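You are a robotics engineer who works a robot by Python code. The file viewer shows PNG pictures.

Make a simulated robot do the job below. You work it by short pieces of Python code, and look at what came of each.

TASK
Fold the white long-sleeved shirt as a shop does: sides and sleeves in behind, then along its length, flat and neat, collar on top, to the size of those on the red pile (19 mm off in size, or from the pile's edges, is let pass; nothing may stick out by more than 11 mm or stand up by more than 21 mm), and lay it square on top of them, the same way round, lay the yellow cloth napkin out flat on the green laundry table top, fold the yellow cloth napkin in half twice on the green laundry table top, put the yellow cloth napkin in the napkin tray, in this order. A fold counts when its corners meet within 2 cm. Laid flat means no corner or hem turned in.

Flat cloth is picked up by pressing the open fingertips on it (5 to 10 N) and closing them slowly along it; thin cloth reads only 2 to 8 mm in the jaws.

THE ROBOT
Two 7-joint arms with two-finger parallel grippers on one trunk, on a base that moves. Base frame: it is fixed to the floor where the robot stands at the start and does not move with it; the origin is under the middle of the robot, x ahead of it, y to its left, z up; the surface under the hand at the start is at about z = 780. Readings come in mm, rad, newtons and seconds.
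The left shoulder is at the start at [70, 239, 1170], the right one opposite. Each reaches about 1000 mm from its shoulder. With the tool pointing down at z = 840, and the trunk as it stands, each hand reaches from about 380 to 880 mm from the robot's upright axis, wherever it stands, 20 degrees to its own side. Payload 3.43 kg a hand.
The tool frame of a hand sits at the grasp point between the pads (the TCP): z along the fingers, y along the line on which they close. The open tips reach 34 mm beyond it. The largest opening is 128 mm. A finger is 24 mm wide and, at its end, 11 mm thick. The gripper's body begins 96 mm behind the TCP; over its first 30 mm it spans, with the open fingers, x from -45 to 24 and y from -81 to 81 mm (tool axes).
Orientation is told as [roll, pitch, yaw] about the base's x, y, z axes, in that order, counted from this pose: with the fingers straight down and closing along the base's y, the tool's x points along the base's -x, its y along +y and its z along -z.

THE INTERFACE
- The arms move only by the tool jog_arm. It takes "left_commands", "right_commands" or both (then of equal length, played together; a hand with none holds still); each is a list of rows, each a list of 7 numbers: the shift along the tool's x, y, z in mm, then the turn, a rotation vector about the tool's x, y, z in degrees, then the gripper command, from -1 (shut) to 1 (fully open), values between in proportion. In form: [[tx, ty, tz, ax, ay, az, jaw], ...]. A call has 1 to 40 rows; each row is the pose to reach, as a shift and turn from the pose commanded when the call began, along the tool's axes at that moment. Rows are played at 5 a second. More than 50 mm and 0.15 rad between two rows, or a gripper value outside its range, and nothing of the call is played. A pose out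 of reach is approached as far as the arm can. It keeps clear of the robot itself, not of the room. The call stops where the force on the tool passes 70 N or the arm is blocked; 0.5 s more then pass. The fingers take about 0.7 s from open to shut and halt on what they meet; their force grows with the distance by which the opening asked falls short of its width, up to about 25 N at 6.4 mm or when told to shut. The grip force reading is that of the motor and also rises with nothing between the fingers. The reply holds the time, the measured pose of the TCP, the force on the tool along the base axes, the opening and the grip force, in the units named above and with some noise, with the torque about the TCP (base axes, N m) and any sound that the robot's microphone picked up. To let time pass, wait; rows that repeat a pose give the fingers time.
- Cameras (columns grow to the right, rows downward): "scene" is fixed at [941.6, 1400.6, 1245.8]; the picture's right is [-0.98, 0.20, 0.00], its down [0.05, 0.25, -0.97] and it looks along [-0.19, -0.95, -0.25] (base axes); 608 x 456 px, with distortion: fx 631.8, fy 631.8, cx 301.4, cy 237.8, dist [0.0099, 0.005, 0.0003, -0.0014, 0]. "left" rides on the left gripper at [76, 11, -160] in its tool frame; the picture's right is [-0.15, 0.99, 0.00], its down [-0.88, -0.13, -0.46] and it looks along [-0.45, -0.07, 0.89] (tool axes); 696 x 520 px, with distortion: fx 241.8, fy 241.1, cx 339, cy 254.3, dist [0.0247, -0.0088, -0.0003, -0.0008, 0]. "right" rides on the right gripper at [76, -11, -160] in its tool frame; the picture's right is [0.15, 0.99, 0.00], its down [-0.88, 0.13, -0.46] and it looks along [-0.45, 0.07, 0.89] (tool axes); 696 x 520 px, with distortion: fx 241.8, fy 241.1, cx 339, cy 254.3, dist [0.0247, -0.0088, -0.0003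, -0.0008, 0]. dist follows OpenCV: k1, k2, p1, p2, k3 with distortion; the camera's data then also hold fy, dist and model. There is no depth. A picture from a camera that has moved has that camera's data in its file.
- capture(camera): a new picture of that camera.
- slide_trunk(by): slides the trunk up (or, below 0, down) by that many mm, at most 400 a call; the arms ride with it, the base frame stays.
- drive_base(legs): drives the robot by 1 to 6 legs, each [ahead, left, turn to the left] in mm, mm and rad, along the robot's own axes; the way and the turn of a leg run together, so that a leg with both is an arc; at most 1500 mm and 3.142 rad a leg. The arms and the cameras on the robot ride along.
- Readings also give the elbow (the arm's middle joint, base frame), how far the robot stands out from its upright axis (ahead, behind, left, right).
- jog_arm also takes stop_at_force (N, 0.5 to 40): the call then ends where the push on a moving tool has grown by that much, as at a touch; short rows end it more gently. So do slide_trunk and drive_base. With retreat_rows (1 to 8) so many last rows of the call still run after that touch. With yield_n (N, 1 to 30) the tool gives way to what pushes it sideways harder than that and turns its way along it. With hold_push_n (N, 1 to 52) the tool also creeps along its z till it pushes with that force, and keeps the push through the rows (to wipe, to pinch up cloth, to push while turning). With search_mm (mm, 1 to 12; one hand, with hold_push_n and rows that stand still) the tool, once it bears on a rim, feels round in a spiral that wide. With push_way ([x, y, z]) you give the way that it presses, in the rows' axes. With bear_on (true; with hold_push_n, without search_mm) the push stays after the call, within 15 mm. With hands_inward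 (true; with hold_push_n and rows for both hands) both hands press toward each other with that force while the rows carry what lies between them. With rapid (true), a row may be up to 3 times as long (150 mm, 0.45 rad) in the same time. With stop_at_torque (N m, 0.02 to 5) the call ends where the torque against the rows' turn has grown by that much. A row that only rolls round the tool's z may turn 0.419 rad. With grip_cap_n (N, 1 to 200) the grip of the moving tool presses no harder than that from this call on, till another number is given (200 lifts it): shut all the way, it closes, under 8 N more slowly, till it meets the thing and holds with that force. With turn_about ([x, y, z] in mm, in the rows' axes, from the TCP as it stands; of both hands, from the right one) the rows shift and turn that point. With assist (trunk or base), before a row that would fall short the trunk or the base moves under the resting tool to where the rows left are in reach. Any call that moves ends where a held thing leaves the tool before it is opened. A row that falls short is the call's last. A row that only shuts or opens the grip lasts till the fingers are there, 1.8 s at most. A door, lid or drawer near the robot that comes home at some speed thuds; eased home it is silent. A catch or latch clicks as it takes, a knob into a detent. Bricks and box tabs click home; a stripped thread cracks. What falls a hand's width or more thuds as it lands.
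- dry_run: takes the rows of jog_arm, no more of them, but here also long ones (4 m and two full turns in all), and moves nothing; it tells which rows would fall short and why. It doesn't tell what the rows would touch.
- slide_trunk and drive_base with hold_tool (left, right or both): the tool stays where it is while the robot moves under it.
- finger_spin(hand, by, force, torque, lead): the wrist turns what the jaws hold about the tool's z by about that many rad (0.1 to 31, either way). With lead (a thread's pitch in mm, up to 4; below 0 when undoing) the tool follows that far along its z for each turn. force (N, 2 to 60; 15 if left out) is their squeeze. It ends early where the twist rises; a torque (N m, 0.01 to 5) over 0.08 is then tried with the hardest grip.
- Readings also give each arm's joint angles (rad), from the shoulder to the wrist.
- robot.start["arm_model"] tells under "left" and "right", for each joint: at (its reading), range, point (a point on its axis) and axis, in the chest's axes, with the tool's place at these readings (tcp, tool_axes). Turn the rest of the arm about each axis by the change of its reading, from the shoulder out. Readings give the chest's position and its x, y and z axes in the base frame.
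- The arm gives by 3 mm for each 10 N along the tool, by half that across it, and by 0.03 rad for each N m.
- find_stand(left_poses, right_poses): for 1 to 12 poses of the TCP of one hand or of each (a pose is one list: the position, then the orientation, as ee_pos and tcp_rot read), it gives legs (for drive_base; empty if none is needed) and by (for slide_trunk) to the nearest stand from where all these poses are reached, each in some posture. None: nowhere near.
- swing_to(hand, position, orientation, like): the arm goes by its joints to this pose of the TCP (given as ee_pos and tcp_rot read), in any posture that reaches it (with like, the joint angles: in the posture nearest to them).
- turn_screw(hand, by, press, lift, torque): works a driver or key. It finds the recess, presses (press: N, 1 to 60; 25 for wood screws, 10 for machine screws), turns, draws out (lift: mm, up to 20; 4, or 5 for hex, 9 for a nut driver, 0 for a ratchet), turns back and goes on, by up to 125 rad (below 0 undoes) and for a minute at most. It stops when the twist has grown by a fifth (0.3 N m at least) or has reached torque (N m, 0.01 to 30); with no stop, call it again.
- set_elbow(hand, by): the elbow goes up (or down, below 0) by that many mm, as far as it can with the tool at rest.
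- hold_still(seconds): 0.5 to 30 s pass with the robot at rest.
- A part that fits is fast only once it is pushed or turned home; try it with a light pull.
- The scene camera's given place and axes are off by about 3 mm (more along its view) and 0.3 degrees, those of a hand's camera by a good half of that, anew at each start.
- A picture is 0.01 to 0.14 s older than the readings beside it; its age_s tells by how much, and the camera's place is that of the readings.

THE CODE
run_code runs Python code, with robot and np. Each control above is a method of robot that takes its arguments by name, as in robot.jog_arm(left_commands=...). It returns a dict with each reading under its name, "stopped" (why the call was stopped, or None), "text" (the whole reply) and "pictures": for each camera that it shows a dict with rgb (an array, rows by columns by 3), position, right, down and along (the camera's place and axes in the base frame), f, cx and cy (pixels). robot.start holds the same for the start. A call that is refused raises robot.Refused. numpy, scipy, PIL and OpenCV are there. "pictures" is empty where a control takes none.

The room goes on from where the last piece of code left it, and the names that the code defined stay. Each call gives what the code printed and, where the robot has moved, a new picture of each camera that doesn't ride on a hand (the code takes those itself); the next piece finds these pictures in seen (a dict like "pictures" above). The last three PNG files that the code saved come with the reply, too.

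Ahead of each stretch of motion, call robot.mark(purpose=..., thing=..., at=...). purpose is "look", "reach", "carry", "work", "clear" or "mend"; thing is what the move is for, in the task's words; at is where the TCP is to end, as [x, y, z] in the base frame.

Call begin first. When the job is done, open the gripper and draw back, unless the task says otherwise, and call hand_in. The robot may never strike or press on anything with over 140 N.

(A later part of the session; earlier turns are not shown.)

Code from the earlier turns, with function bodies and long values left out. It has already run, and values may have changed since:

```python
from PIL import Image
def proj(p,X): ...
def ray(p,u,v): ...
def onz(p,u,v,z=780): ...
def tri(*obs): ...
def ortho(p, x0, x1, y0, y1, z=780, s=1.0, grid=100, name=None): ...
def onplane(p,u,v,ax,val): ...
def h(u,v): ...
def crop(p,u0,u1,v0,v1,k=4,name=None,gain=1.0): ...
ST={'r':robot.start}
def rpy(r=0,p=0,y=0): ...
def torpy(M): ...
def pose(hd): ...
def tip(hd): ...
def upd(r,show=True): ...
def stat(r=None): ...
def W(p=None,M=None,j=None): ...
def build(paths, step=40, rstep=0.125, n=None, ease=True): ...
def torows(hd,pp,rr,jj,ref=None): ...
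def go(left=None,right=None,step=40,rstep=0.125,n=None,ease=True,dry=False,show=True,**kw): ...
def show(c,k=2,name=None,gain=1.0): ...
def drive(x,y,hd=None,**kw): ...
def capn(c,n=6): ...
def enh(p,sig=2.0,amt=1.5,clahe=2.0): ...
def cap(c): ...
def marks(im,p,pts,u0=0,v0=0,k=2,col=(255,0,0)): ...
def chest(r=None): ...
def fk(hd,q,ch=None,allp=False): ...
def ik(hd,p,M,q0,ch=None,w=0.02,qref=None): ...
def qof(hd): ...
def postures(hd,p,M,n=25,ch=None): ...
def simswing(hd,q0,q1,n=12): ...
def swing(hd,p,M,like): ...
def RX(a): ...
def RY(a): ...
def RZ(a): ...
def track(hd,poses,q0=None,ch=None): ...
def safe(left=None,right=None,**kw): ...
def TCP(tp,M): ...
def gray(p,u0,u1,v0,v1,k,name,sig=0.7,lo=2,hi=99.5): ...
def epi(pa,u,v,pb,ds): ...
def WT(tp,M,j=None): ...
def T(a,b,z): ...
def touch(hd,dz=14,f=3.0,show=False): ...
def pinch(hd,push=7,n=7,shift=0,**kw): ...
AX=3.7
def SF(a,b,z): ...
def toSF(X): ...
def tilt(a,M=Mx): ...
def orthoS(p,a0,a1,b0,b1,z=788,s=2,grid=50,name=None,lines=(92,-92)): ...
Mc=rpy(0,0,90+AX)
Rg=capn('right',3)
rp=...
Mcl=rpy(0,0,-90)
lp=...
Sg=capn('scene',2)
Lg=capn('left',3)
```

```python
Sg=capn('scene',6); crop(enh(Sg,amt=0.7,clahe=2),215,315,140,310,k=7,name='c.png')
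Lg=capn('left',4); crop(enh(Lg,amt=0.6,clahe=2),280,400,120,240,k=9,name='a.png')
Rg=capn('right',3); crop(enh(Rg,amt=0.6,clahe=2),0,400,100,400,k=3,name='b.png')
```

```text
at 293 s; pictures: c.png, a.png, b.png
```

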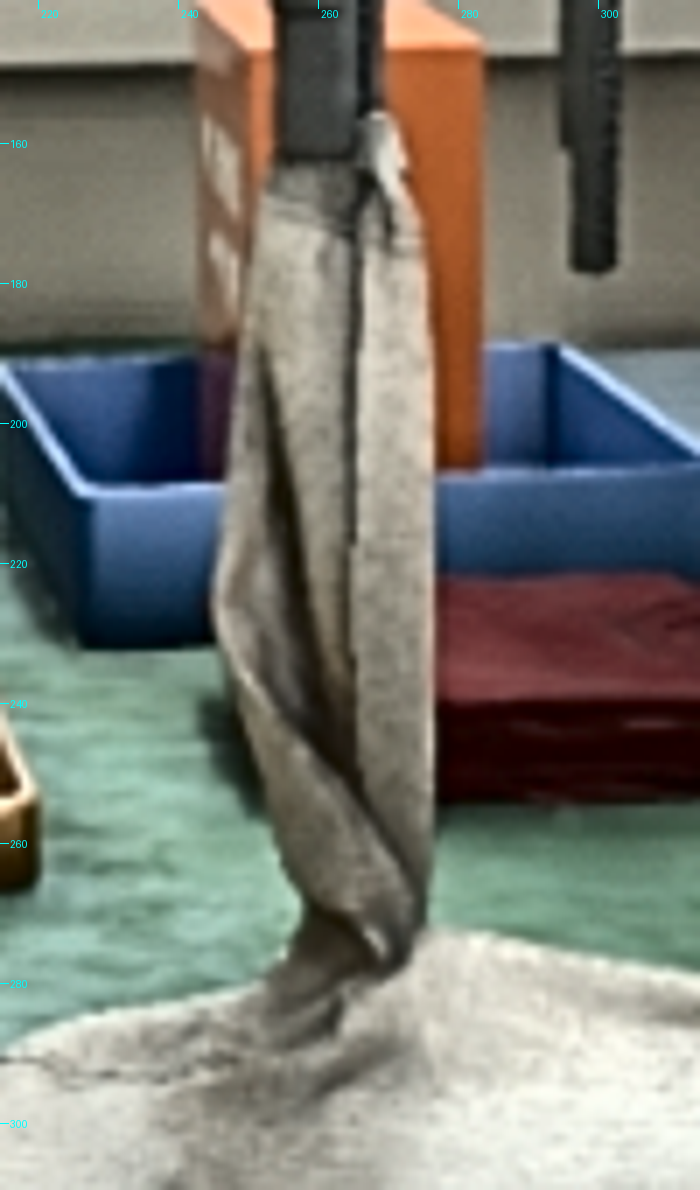

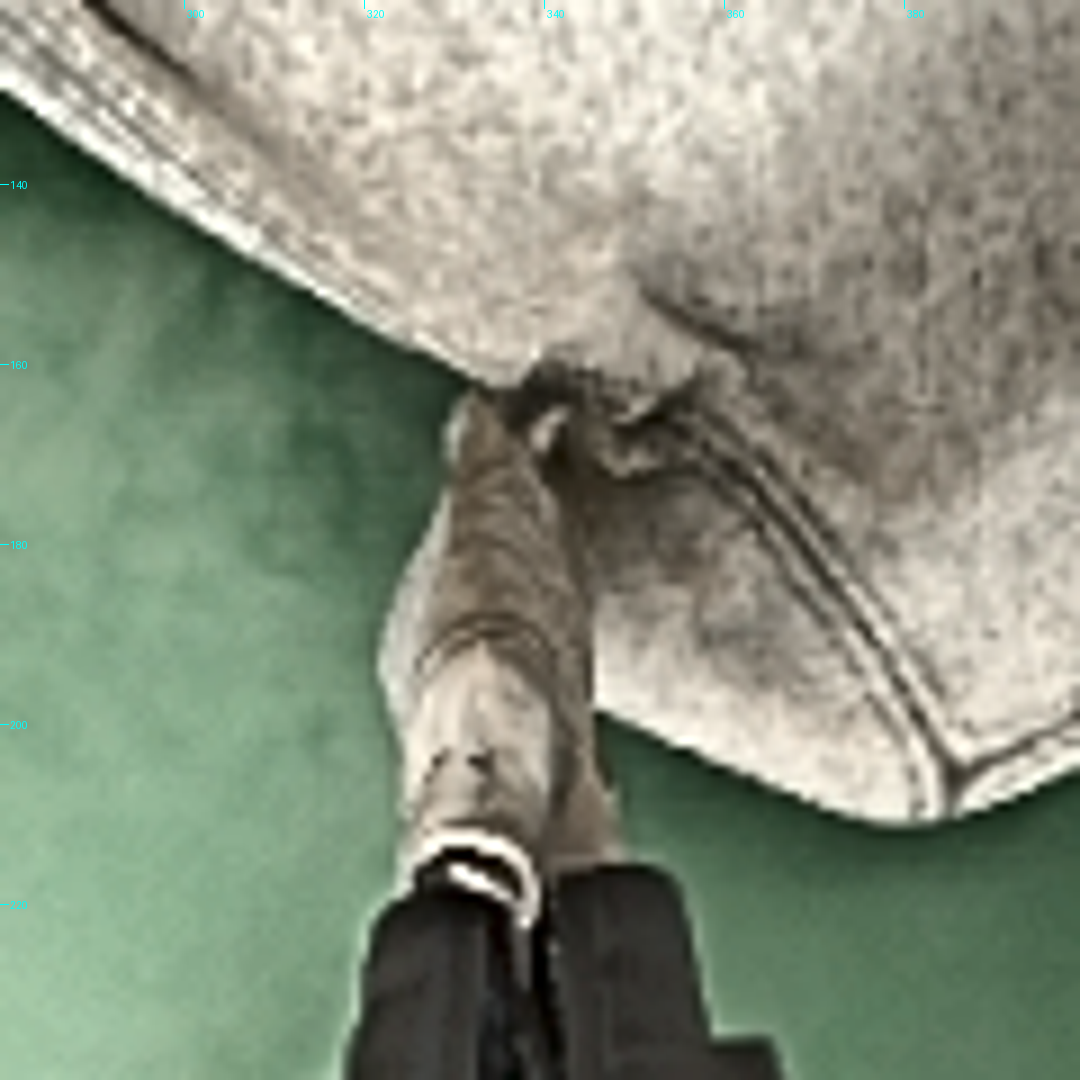

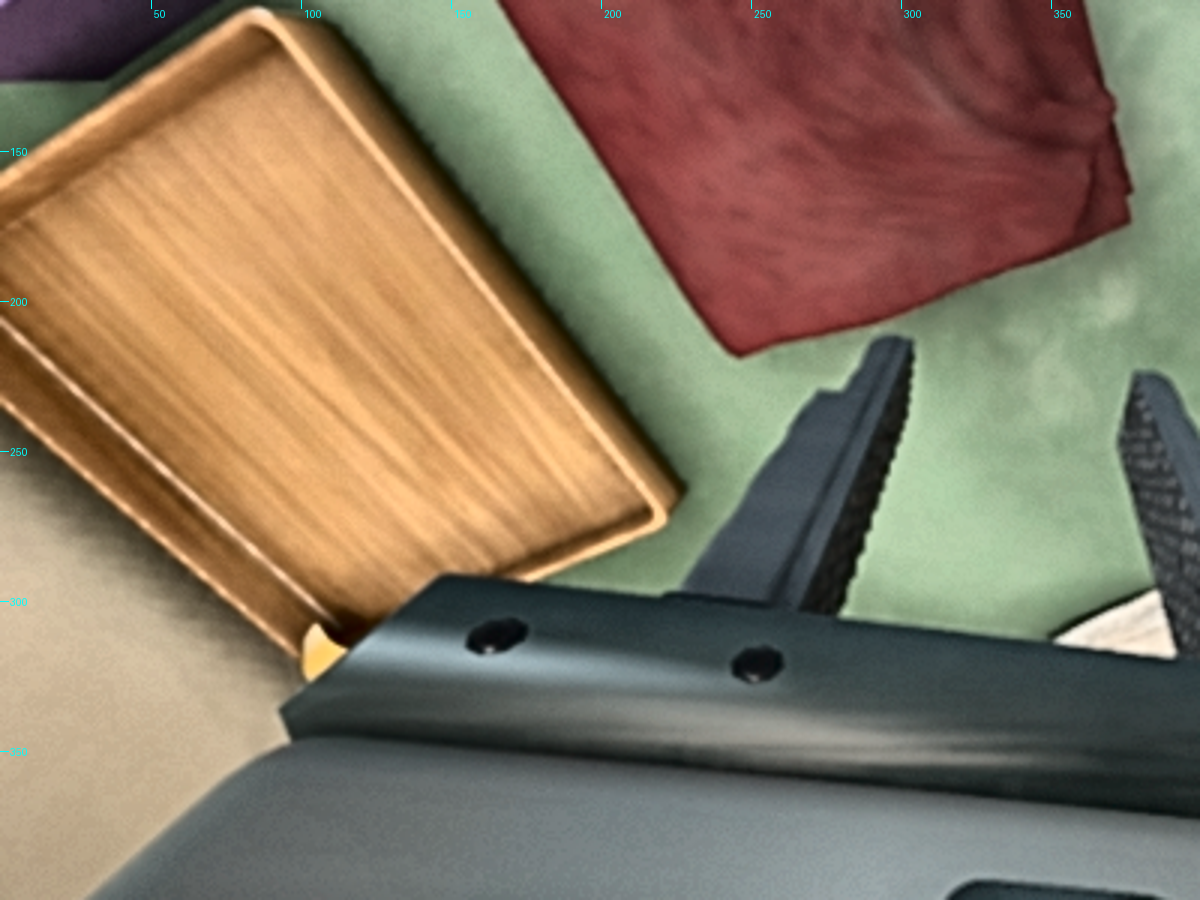

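```python
Mx=rpy(0,0,AX)
robot.mark(purpose='reach',thing='white long-sleeved shirt (right hem corner)',at=SF(25,-138,36).tolist())
safe(right=[WT([530,-10,930],rpy(0,0,30),45),WT(SF(25,-138,55),Mx,32)],step=30,show=False)
Rg=capn('right',2)
orthoS(enh(Rg,amt=0.6,clahe=1.5),-20,120,-210,-70,z=785,s=6,grid=20,name='a.png'); print(toSF(tip('right')))
```

```text
dry 12 every row is in reach
[  24.3 -139.3   53.1]
at 296 s; pictures: scene, a.png
```

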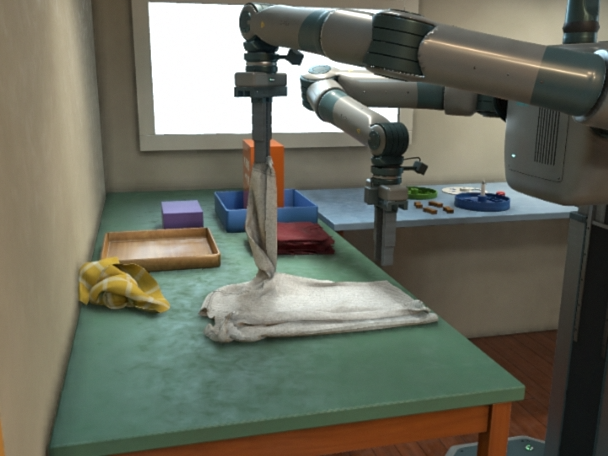

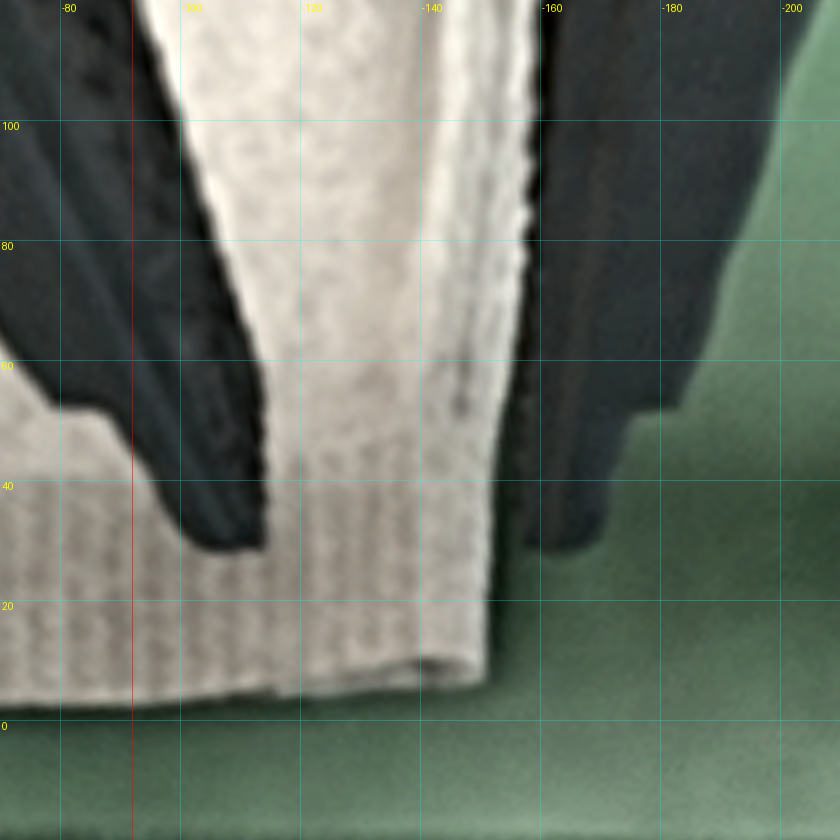

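```python
go(right=WT(SF(22,-139,11),Mx,32),step=20,show=False)
touch('right',dz=12); print(toSF(tip('right')))
pinch('right',shift=8); print(toSF(tip('right')))
assert 2<ST['r']['right_opening']<8
robot.mark(purpose='work',thing='white long-sleeved shirt (fold the right side in)',at=TCP(SF(18,-43,17),tilt(-30)).tolist())
rp=[WT(SF(21,-119,27),Mx),WT(SF(19,-89,43),tilt(-8)),WT(SF(18,-62,35),tilt(-20)),WT(SF(17,-42,18),tilt(-30))]
Mq=rpy(0,0,-25)
lp=[WT(SF(288,-125,300),rpy(0,0,-35)),WT(SF(285,-62,322),rpy(0,0,-30)),WT(SF(285,10,296),Mq),WT(SF(285,80,248),Mq)]
safe(left=lp,right=rp,step=16)
Sg=capn('scene',2); crop(enh(Sg,amt=0.8,clahe=1.5),170,470,130,380,k=4,name='c.png')
Lg=capn('left',3); orthoS(enh(Lg,amt=0.6,clahe=1.5),-40,480,-260,260,z=790,name='a.png')
```

```text
[  23.9 -139.3    3.3]
t 301.4 stopped: None base [106.2, 247.8, 0.044] chestz 1198.2
  left [761.8, 113.7, 1095.7] [0.2, -0.1, -39.9] F [0.1, 1.0, 0.2] open 4.4 gf 5.7 elb [575.8, 394.8, 1282.1]
  right [492.3, 130.1, 817.1] [-0.1, 0.0, 3.6] F [-0.7, -2.1, 6.5] open 4.4 gf 6.0 elb [567.2, -180.2, 1158.1]
  > right joints allow a turn about the tool's z of: [1.222, -5.061]
[  23.8 -131.8    3.1]
dry 19 every row is in reach
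t 306.5 stopped: None base [106.2, 247.8, 0.044] chestz 1201.1
  left [738.0, 358.3, 1061.2] [-0.3, 0.0, -24.8] F [0.2, 0.3, 0.8] open 4.3 gf 5.8 elb [559.1, 645.2, 1257.1]
  right [477.8, 237.2, 824.8] [-29.7, -0.1, 3.6] F [-0.5, 0.5, 0.7] open 4.1 gf 5.7 elb [610.4, 75.3, 1167.0]
  > left joints allow a turn about the tool's z of: [3.665, -2.269]
  > right joints allow a turn about the tool's z of: [0.873, -4.887]
at 307 s; pictures: scene, c.png, a.png
```

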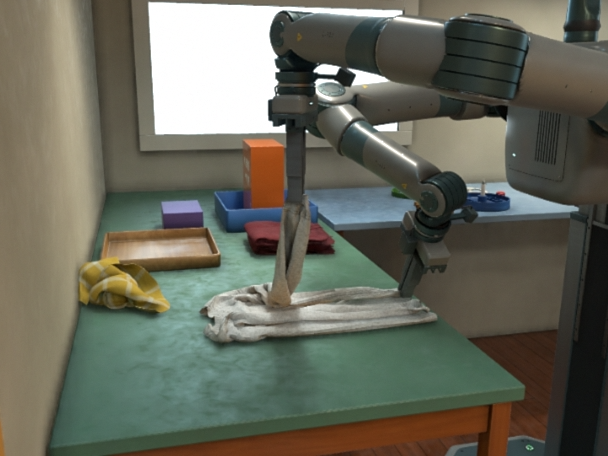

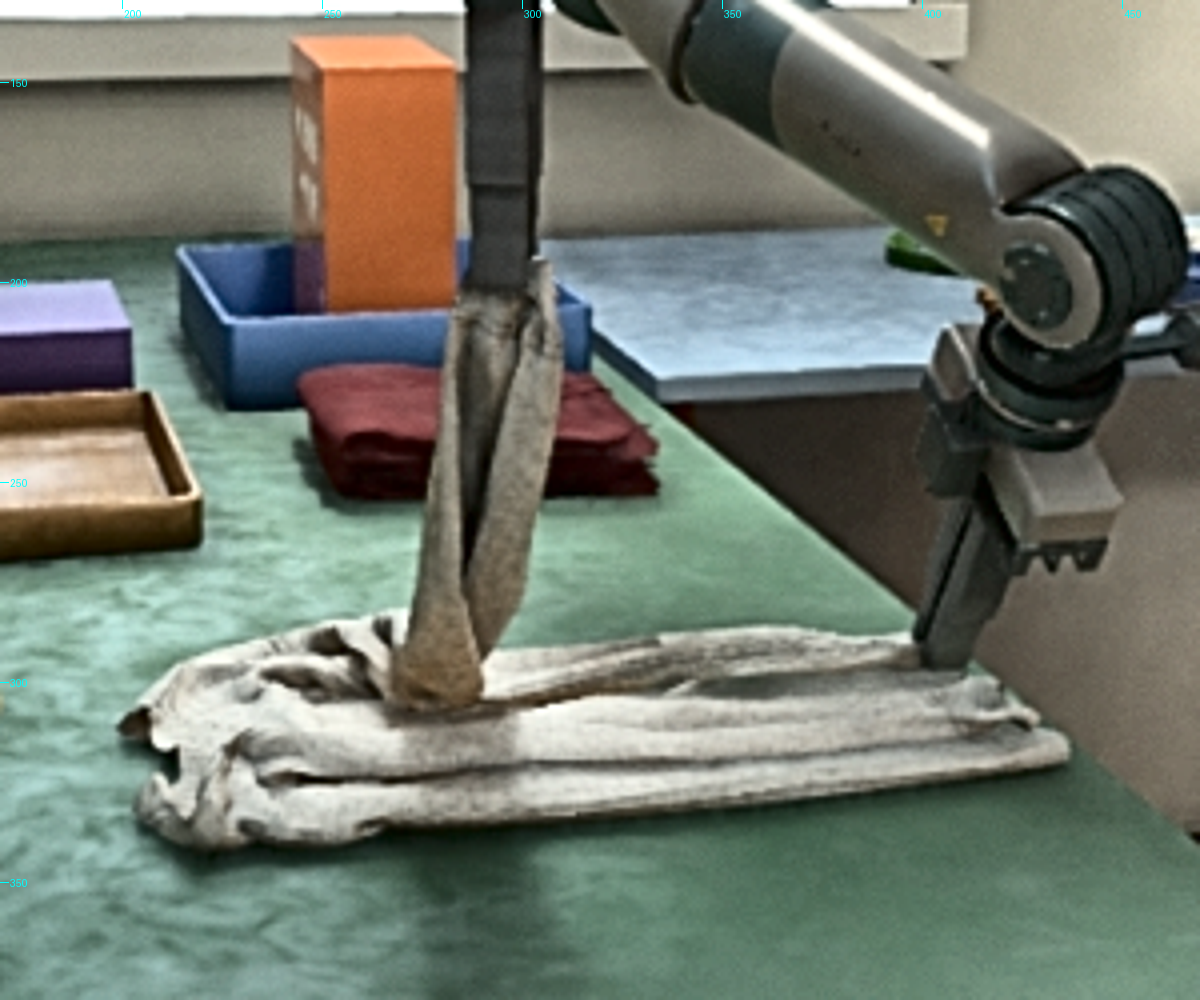

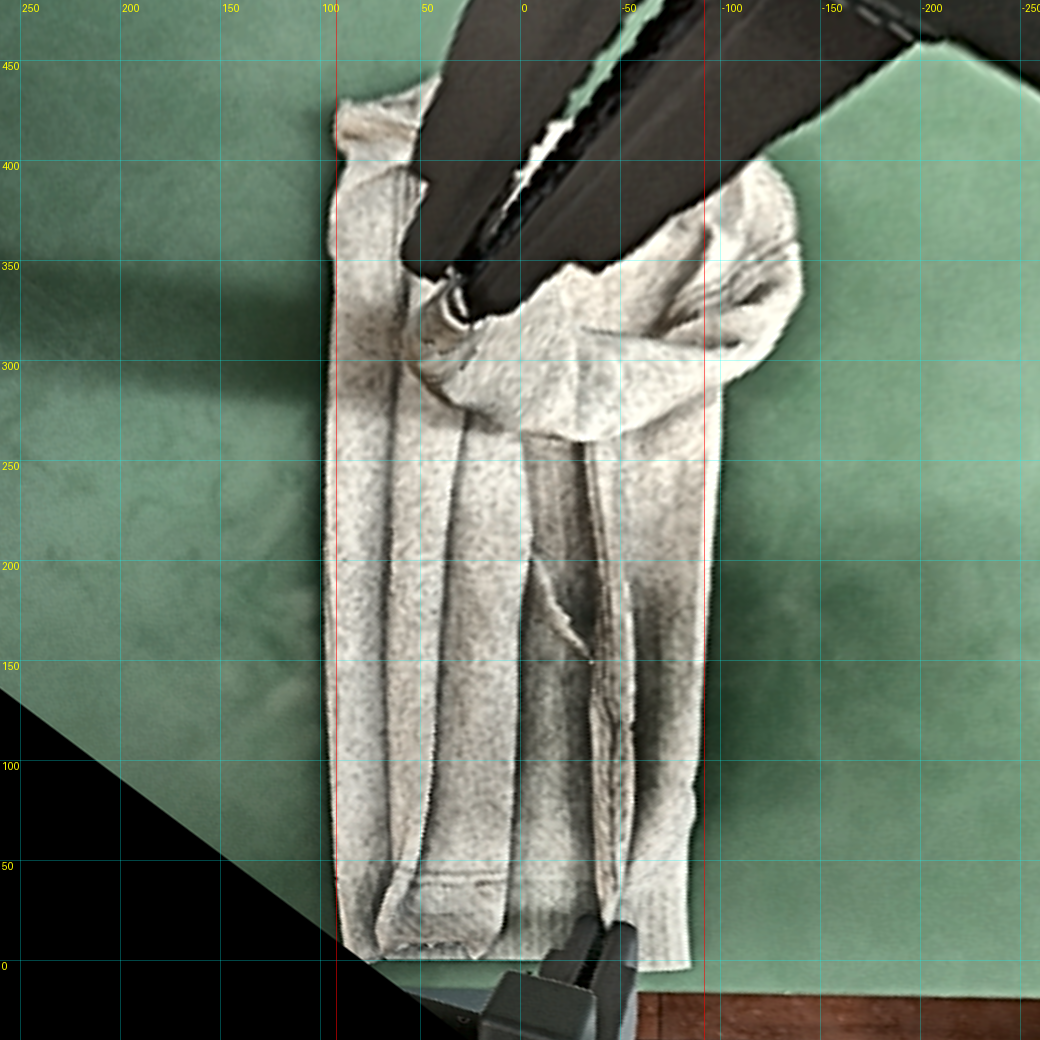

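```python
safe(left=WT(SF(286,100,238),Mq),right=WT(SF(17,-41,13),tilt(-38)),step=10,show=False)
robot.mark(purpose='reach',thing='white long-sleeved shirt (right shoulder)',at=SF(360,-140,130).tolist())
go(right=W(j=18),n=2,show=False)
pr,Mrq=pose('right')
safe(right=[W(pr-45*Mrq[:,2]+[0,0,8],Mrq,20),WT(SF(80,-130,130),rpy(-10,0,5),40),WT(SF(250,-230,150),rpy(0,0,0),60),WT(SF(385,-155,130),rpy(0,0,AX),100)],step=35)
Sg=capn('scene',2); crop(enh(Sg,amt=0.8,clahe=1.5),170,470,220,380,k=4,name='c.png')
Rg=capn('right',3); Lg=capn('left',3)
orthoS(enh(Lg,amt=0.6,clahe=1.5),-40,480,-260,260,z=790,name='a.png')
orthoS(enh(Rg,amt=0.6,clahe=1.5),220,480,-200,60,s=4,grid=20,z=790,name='b.png')
```

```text
dry 4 every row is in reach
dry 18 every row is in reach
t 312.9 stopped: None base [106.2, 247.8, 0.044] chestz 1200.9
  left [738.7, 378.6, 1051.2] [0.3, 0.2, -25.3] F [0.5, 0.2, -0.2] open 4.3 gf 5.4 elb [553.3, 662.2, 1251.5]
  right [854.2, 129.5, 943.6] [-0.1, -0.3, 4.0] F [-0.6, -0.1, 0.3] open 99.8 gf 0.0 elb [597.2, -95.2, 1222.8]
  > right joints allow a turn about the tool's z of: [2.269, -3.665]
at 313 s; pictures: scene, c.png, a.png, b.png
```

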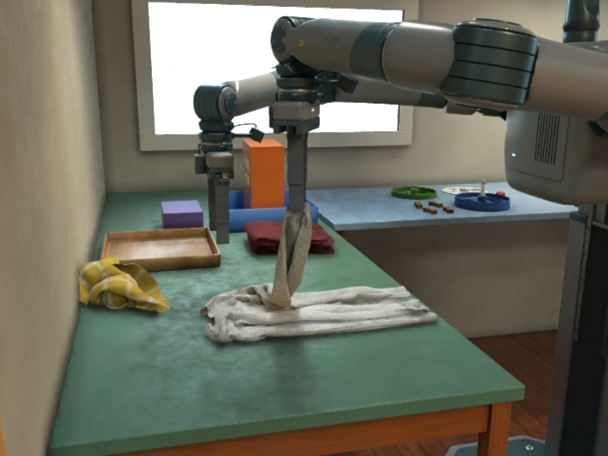

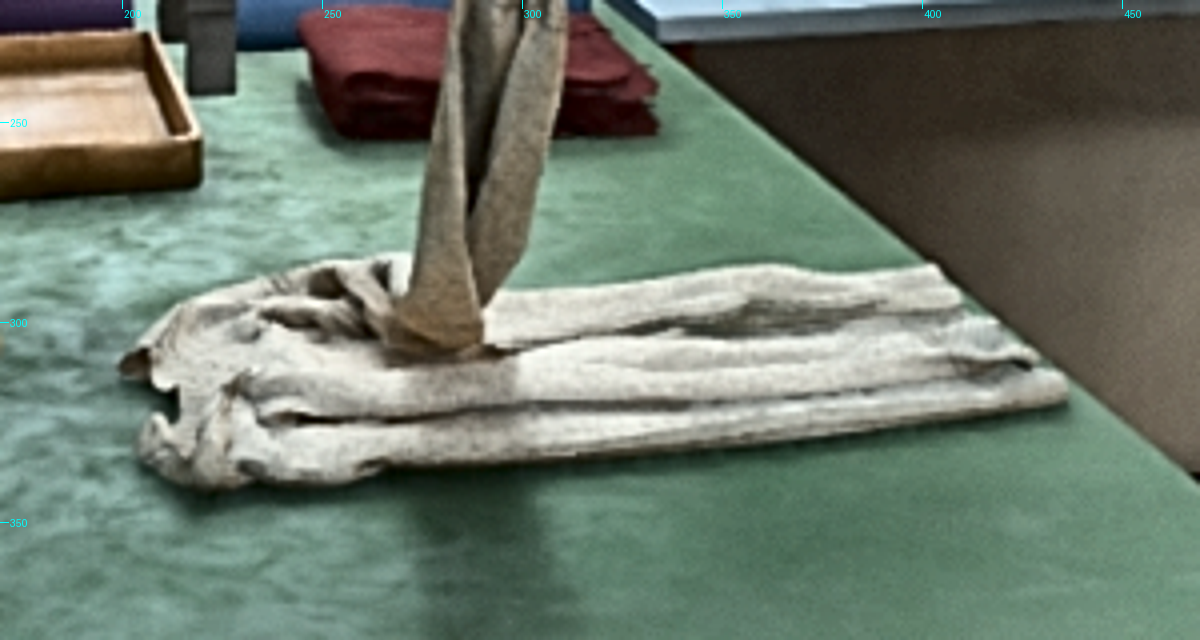

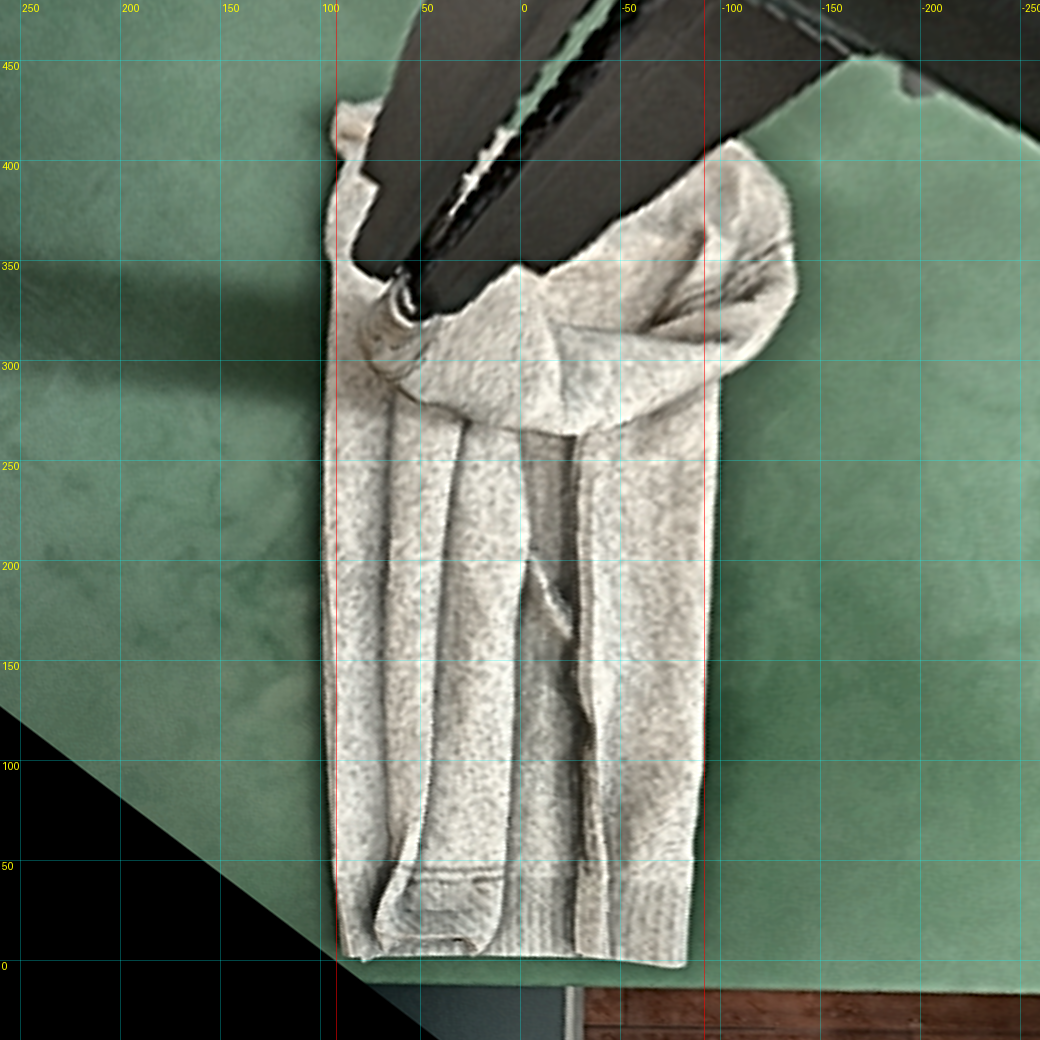

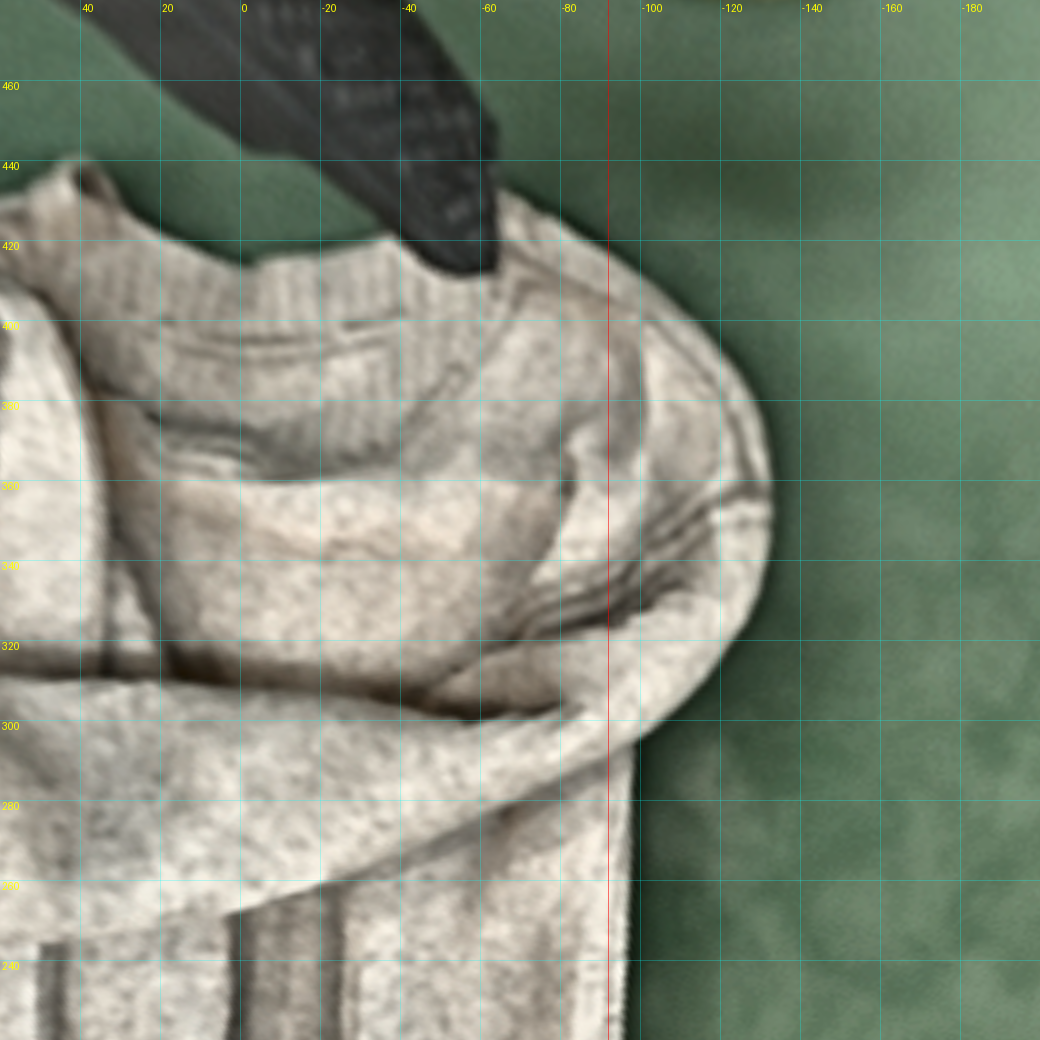

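```python
Ms=tilt(6)
safe(right=[WT(SF(362,-131,60),Ms,42),WT(SF(360,-129,14),Ms,38)],step=22,show=False)
touch('right',dz=15); print(toSF(tip('right')))
pinch('right',shift=9); print(toSF(tip('right')))
assert 2<ST['r']['right_opening']<9
robot.mark(purpose='work',thing='white long-sleeved shirt (fold the right shoulder in)',at=SF(402,-43,54).tolist())
rp=[WT(SF(372,-120,37),rpy(0,0,-8)),WT(SF(394,-98,56),rpy(0,0,-35)),WT(SF(403,-62,42),rpy(0,0,-60)),WT(SF(402,-43,20),rpy(0,0,-78))]
safe(right=rp,step=14,rstep=0.11)
Sg=capn('scene',2); crop(enh(Sg,amt=0.8,clahe=1.5),170,470,220,380,k=4,name='c.png')
Rg=capn('right',3); Lg=capn('left',3)
orthoS(enh(Lg,amt=0.6,clahe=1.5),-40,480,-260,260,z=790,name='a.png')
orthoS(enh(Rg,amt=0.6,clahe=1.5),220,480,-150,110,s=4,grid=20,z=790,name='b.png')
```

```text
dry 7 every row is in reach
[ 358.4 -125.7    3.7]
t 319.4 stopped: None base [106.2, 247.8, 0.044] chestz 1199.6
  left [738.3, 378.5, 1051.4] [0.3, 0.1, -25.3] F [-0.7, -0.6, -0.2] open 4.3 gf 5.6 elb [554.2, 663.3, 1251.1]
  right [824.4, 160.4, 816.0] [6.0, -0.2, 3.7] F [0.2, -1.9, 7.7] open 3.3 gf 25.3 elb [595.2, -95.9, 1144.2]
  > right joints allow a turn about the tool's z of: [2.269, -3.665]
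[ 357.3 -119.3    2.2]
dry 15 every row is in reach
t 323.3 stopped: None base [106.2, 247.8, 0.044] chestz 1195.8
  left [738.6, 379.0, 1051.3] [0.3, 0.1, -25.3] F [0.6, 0.1, -0.3] open 4.3 gf 5.5 elb [554.4, 662.2, 1248.9]
  right [864.4, 247.0, 831.5] [0.2, -0.1, -77.9] F [0.3, 0.0, -0.1] open 3.2 gf 25.6 elb [608.3, 31.0, 1145.9]
  > right joints allow a turn about the tool's z of: [0.873, -5.061]
at 323 s; pictures: scene, c.png, a.png, b.png
```

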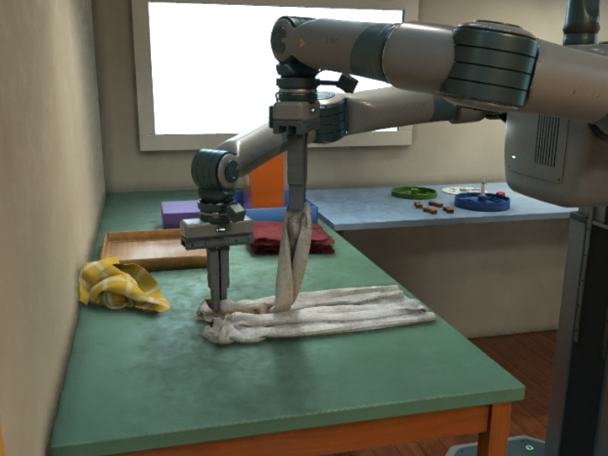

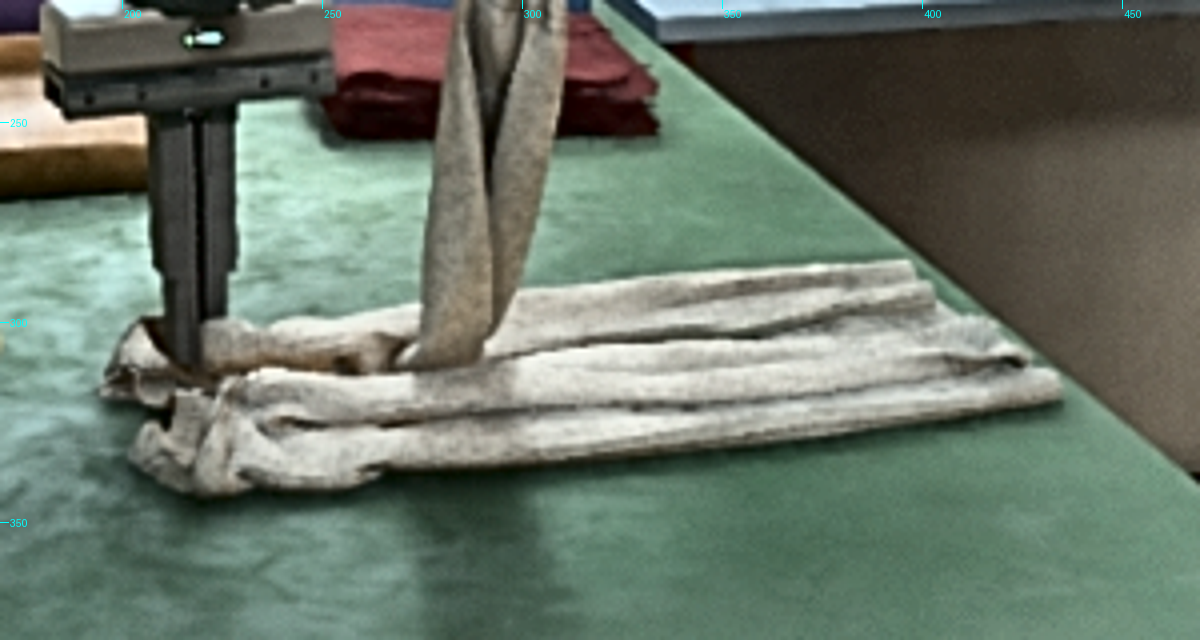

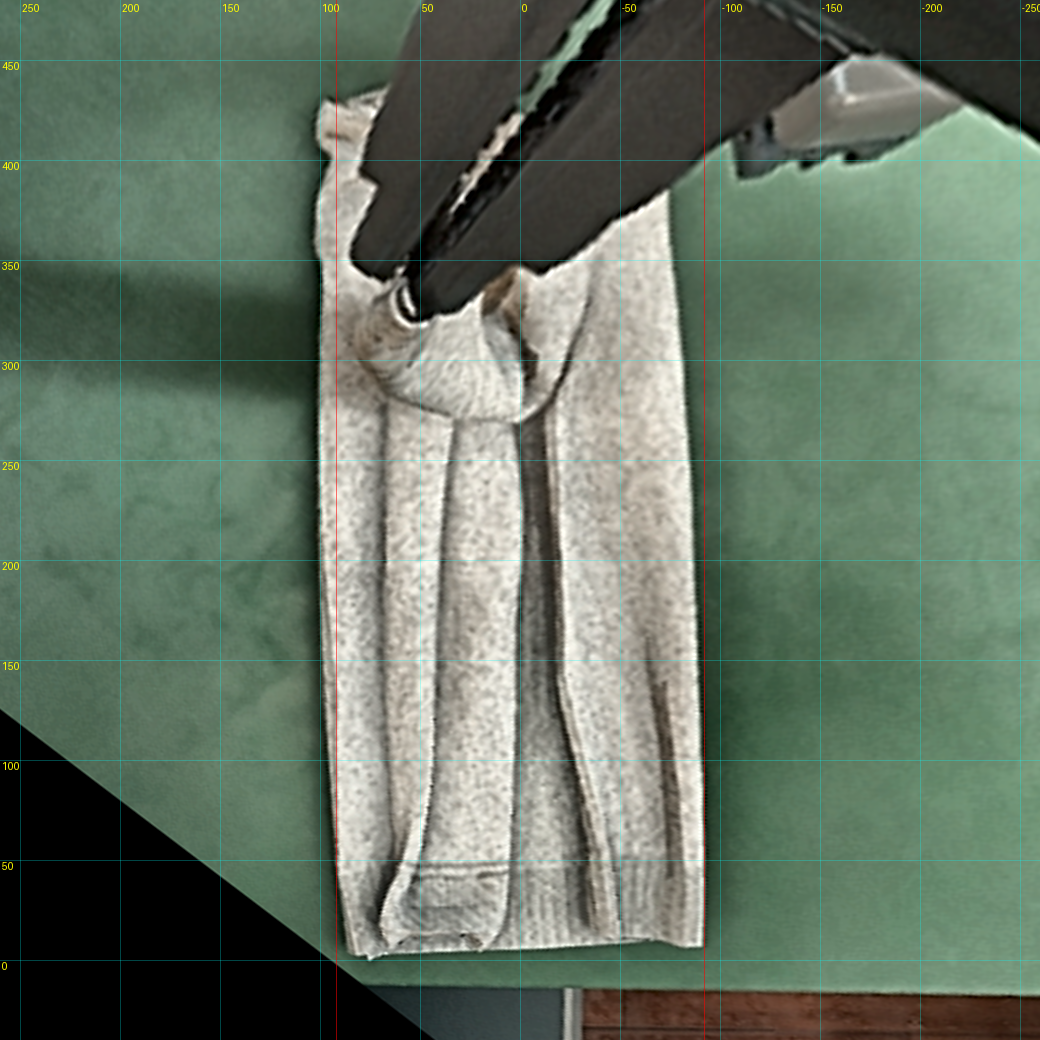

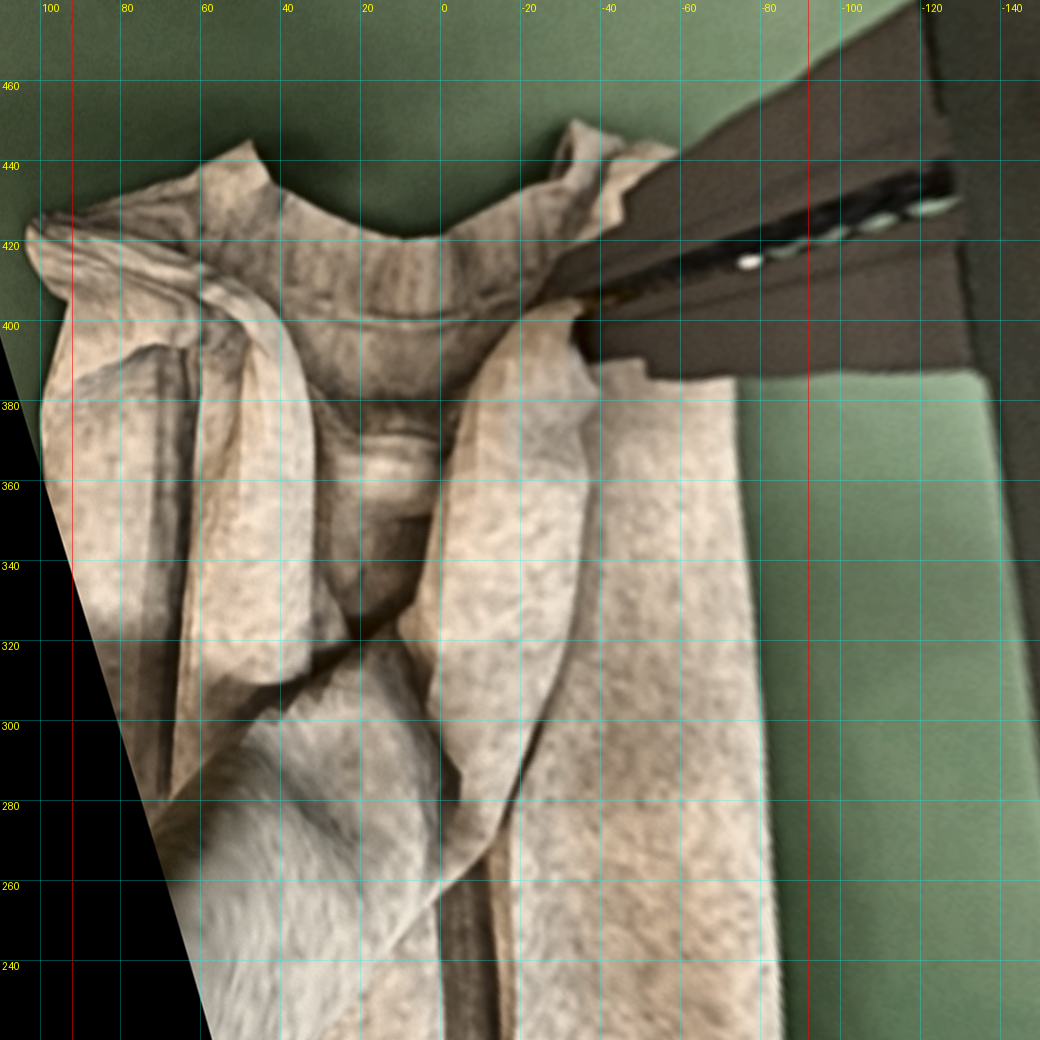

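```python
robot.mark(purpose='work',thing='white long-sleeved shirt (lay the right sleeve down the back)',at=SF(30,-48,56).tolist())
Mc=rpy(0,0,-90+AX); Mr_=pose('right')[1]
lp=[WT(SF(200,40,225),rpy(0,0,-50)),WT(SF(125,-25,200),rpy(0,0,-75)),WT(SF(65,-52,135),Mc),WT(SF(36,-50,65),Mc),WT(SF(30,-48,24),Mc)]
rp=[WT(SF(403,-48,20),Mr_),WT(SF(403,-53,20),Mr_),W(),W(),W()]
safe(left=lp,right=rp,step=22,rstep=0.11)
Sg=capn('scene',2); crop(enh(Sg,amt=0.8,clahe=1.5),170,470,220,380,k=5,name='c.png')
Rg=capn('right',3); Lg=capn('left',3)
orthoS(enh(Lg,amt=0.8,clahe=1.5),-40,330,-150,130,s=3,z=795,name='a.png')
orthoS(enh(Rg,amt=0.6,clahe=1.5),120,480,-150,130,s=3,z=795,name='b.png')
```

```text
dry 20 every row is in reach
t 328.3 stopped: None base [106.2, 247.8, 0.044] chestz 1200.9
  left [493.7, 213.5, 840.3] [-0.5, 0.1, -86.4] F [0.2, 0.0, -1.6] open 4.3 gf 5.3 elb [579.2, 539.3, 1111.6]
  right [866.8, 232.7, 832.5] [0.1, -0.1, -77.9] F [-1.0, -0.3, -0.2] open 3.2 gf 25.0 elb [611.9, 20.1, 1150.5]
  > left joints allow a turn about the tool's z of: [3.491, -2.793]
  > right joints allow a turn about the tool's z of: [0.873, -5.061]
at 328 s; pictures: scene, c.png, a.png, b.png
```

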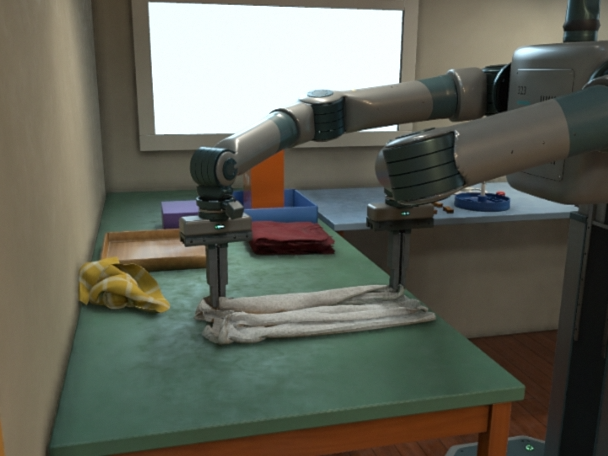

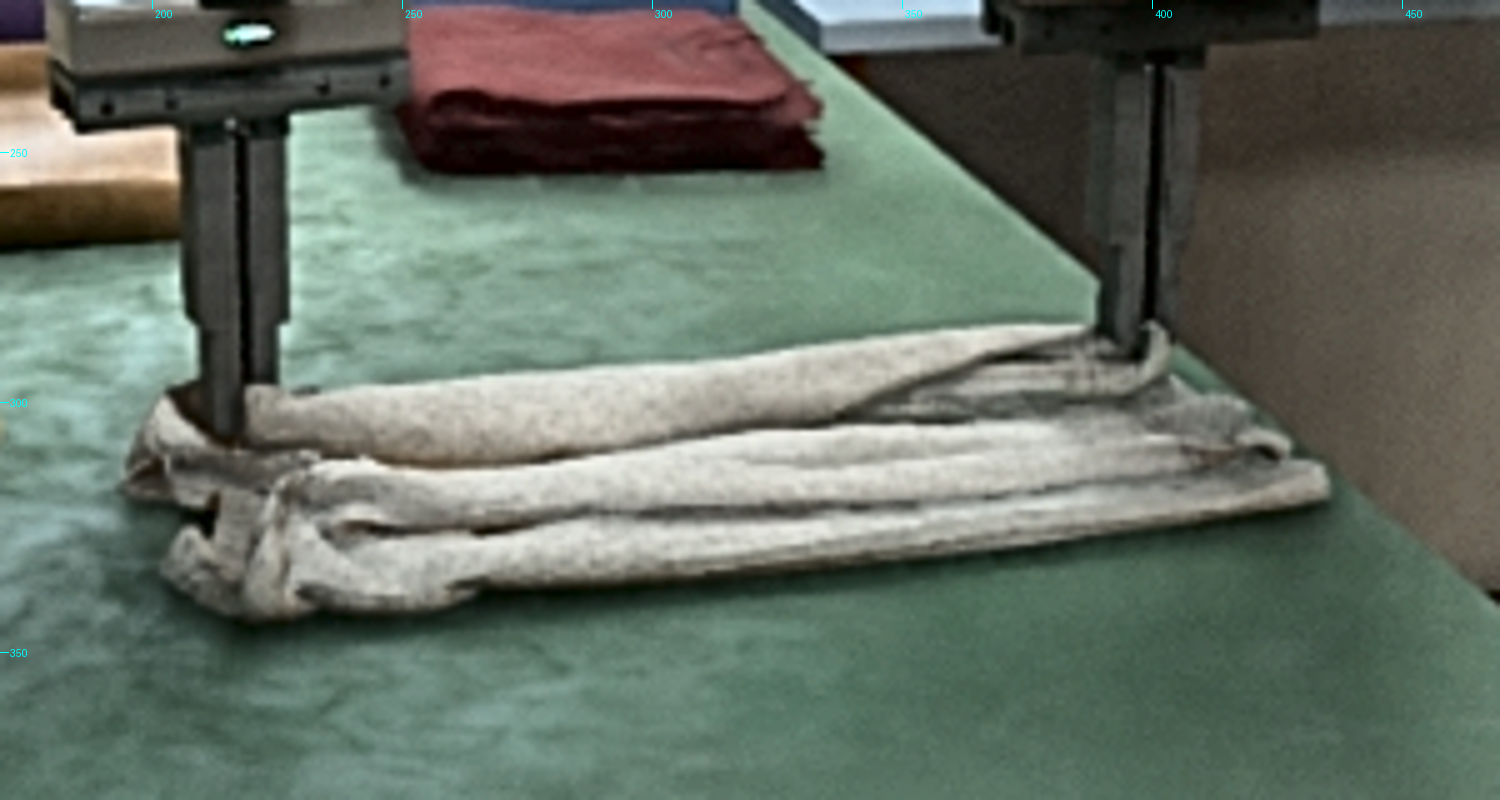

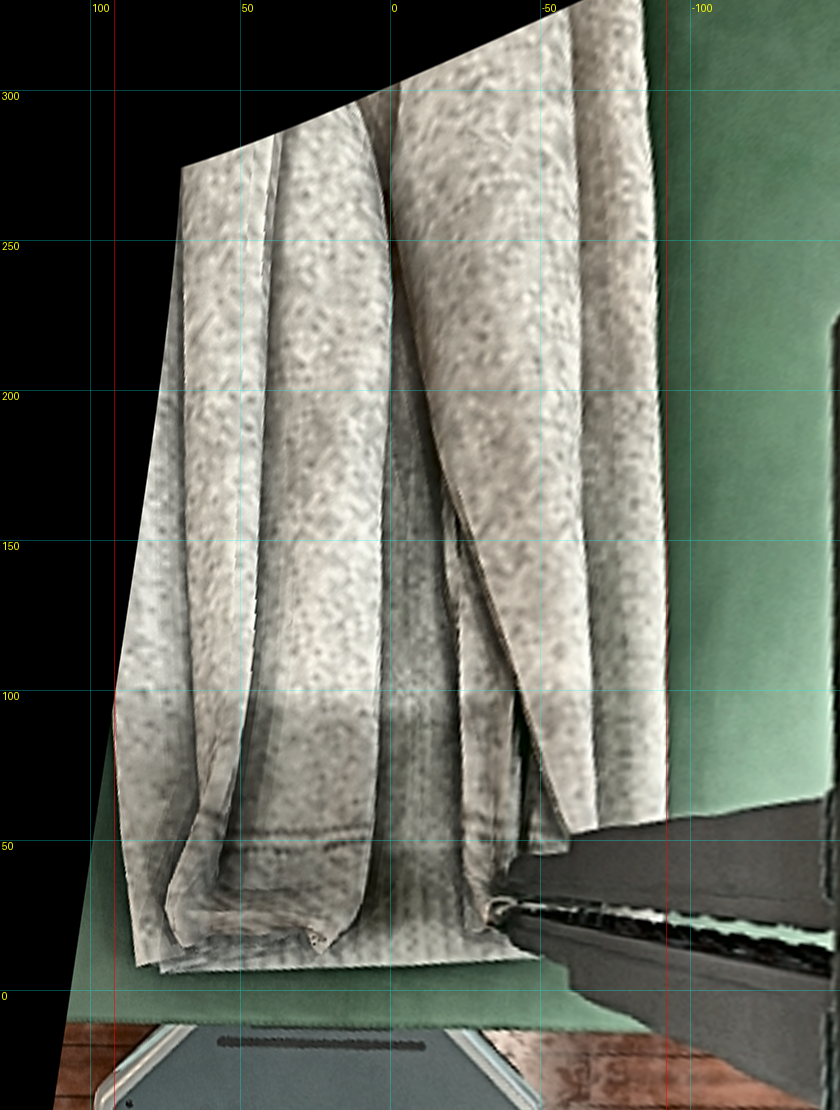

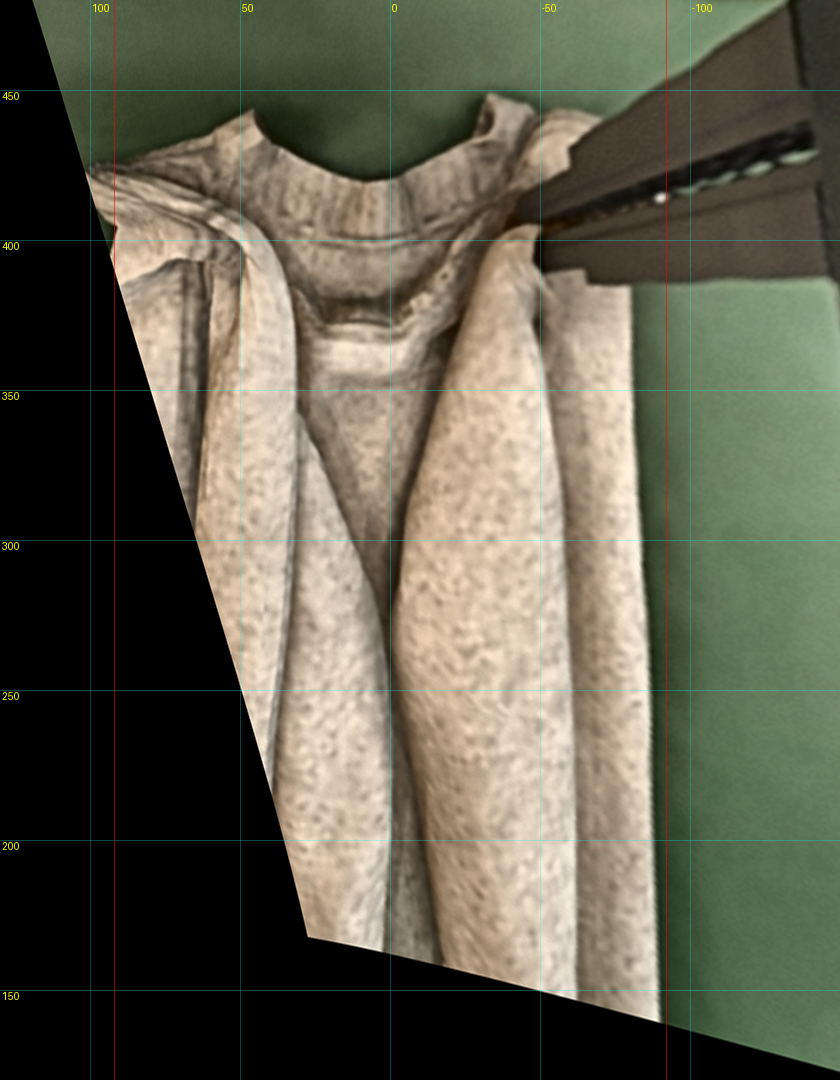

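```python
go(left=WT(SF(27,-48,15),Mc),right=WT(SF(404,-55,15),Mr_),n=2,show=False)
robot.mark(purpose='reach',thing='white long-sleeved shirt (top corners)',at=SF(300,0,330).tolist())
go(left=W(j=16),right=W(j=16),n=2,show=False)
lp=[WT(SF(27,-48,75),Mc,20),WT(SF(110,60,220),rpy(0,0,-55),70),WT(SF(290,135,290),rpy(0,0,-15),120)]
rp=[WT(SF(404,-55,75),Mr_,20),WT(SF(370,-110,220),rpy(0,0,-35),70),WT(SF(300,-125,290),rpy(0,0,20),120)]
safe(left=lp,right=rp,step=35)
Sg=capn('scene',3); crop(enh(Sg,amt=0.8,clahe=1.5),170,470,220,380,k=5,name='c.png')
Rg=capn('right',4); Lg=capn('left',4)
a_=orthoS(enh(Lg,amt=0.6,clahe=1.5),-30,480,-140,140,s=2.4,z=795); b_=orthoS(enh(Rg,amt=0.6,clahe=1.5),-30,480,-140,140,s=2.4,z=795)
def side(*ims,name='a.png'):
    M_=Image.new('RGB',(sum(i.size[0] for i in ims),max(i.size[1] for i in ims))); x=0
    for i in ims: M_.paste(i,(x,0)); x+=i.size[0]
    M_.save(name)
side(a_,b_)
```

```text
dry 17 every row is in reach
t 343.9 stopped: None base [106.2, 247.8, 0.044] chestz 1199.8
  left [742.0, 411.7, 1099.8] [-0.2, -0.1, -14.9] F [-0.1, 0.6, -0.1] open 120.0 gf 0.0 elb [542.3, 679.2, 1275.4]
  right [766.8, 154.9, 1104.7] [-0.1, 0.0, 20.0] F [0.5, -0.7, -0.2] open 120.3 gf 0.0 elb [576.3, -124.9, 1299.7]
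  > left joints allow a turn about the tool's z of: [3.665, -2.269]
  > right joints allow a turn about the tool's z of: [2.269, -3.665]
at 344 s; pictures: scene, c.png, a.png
```

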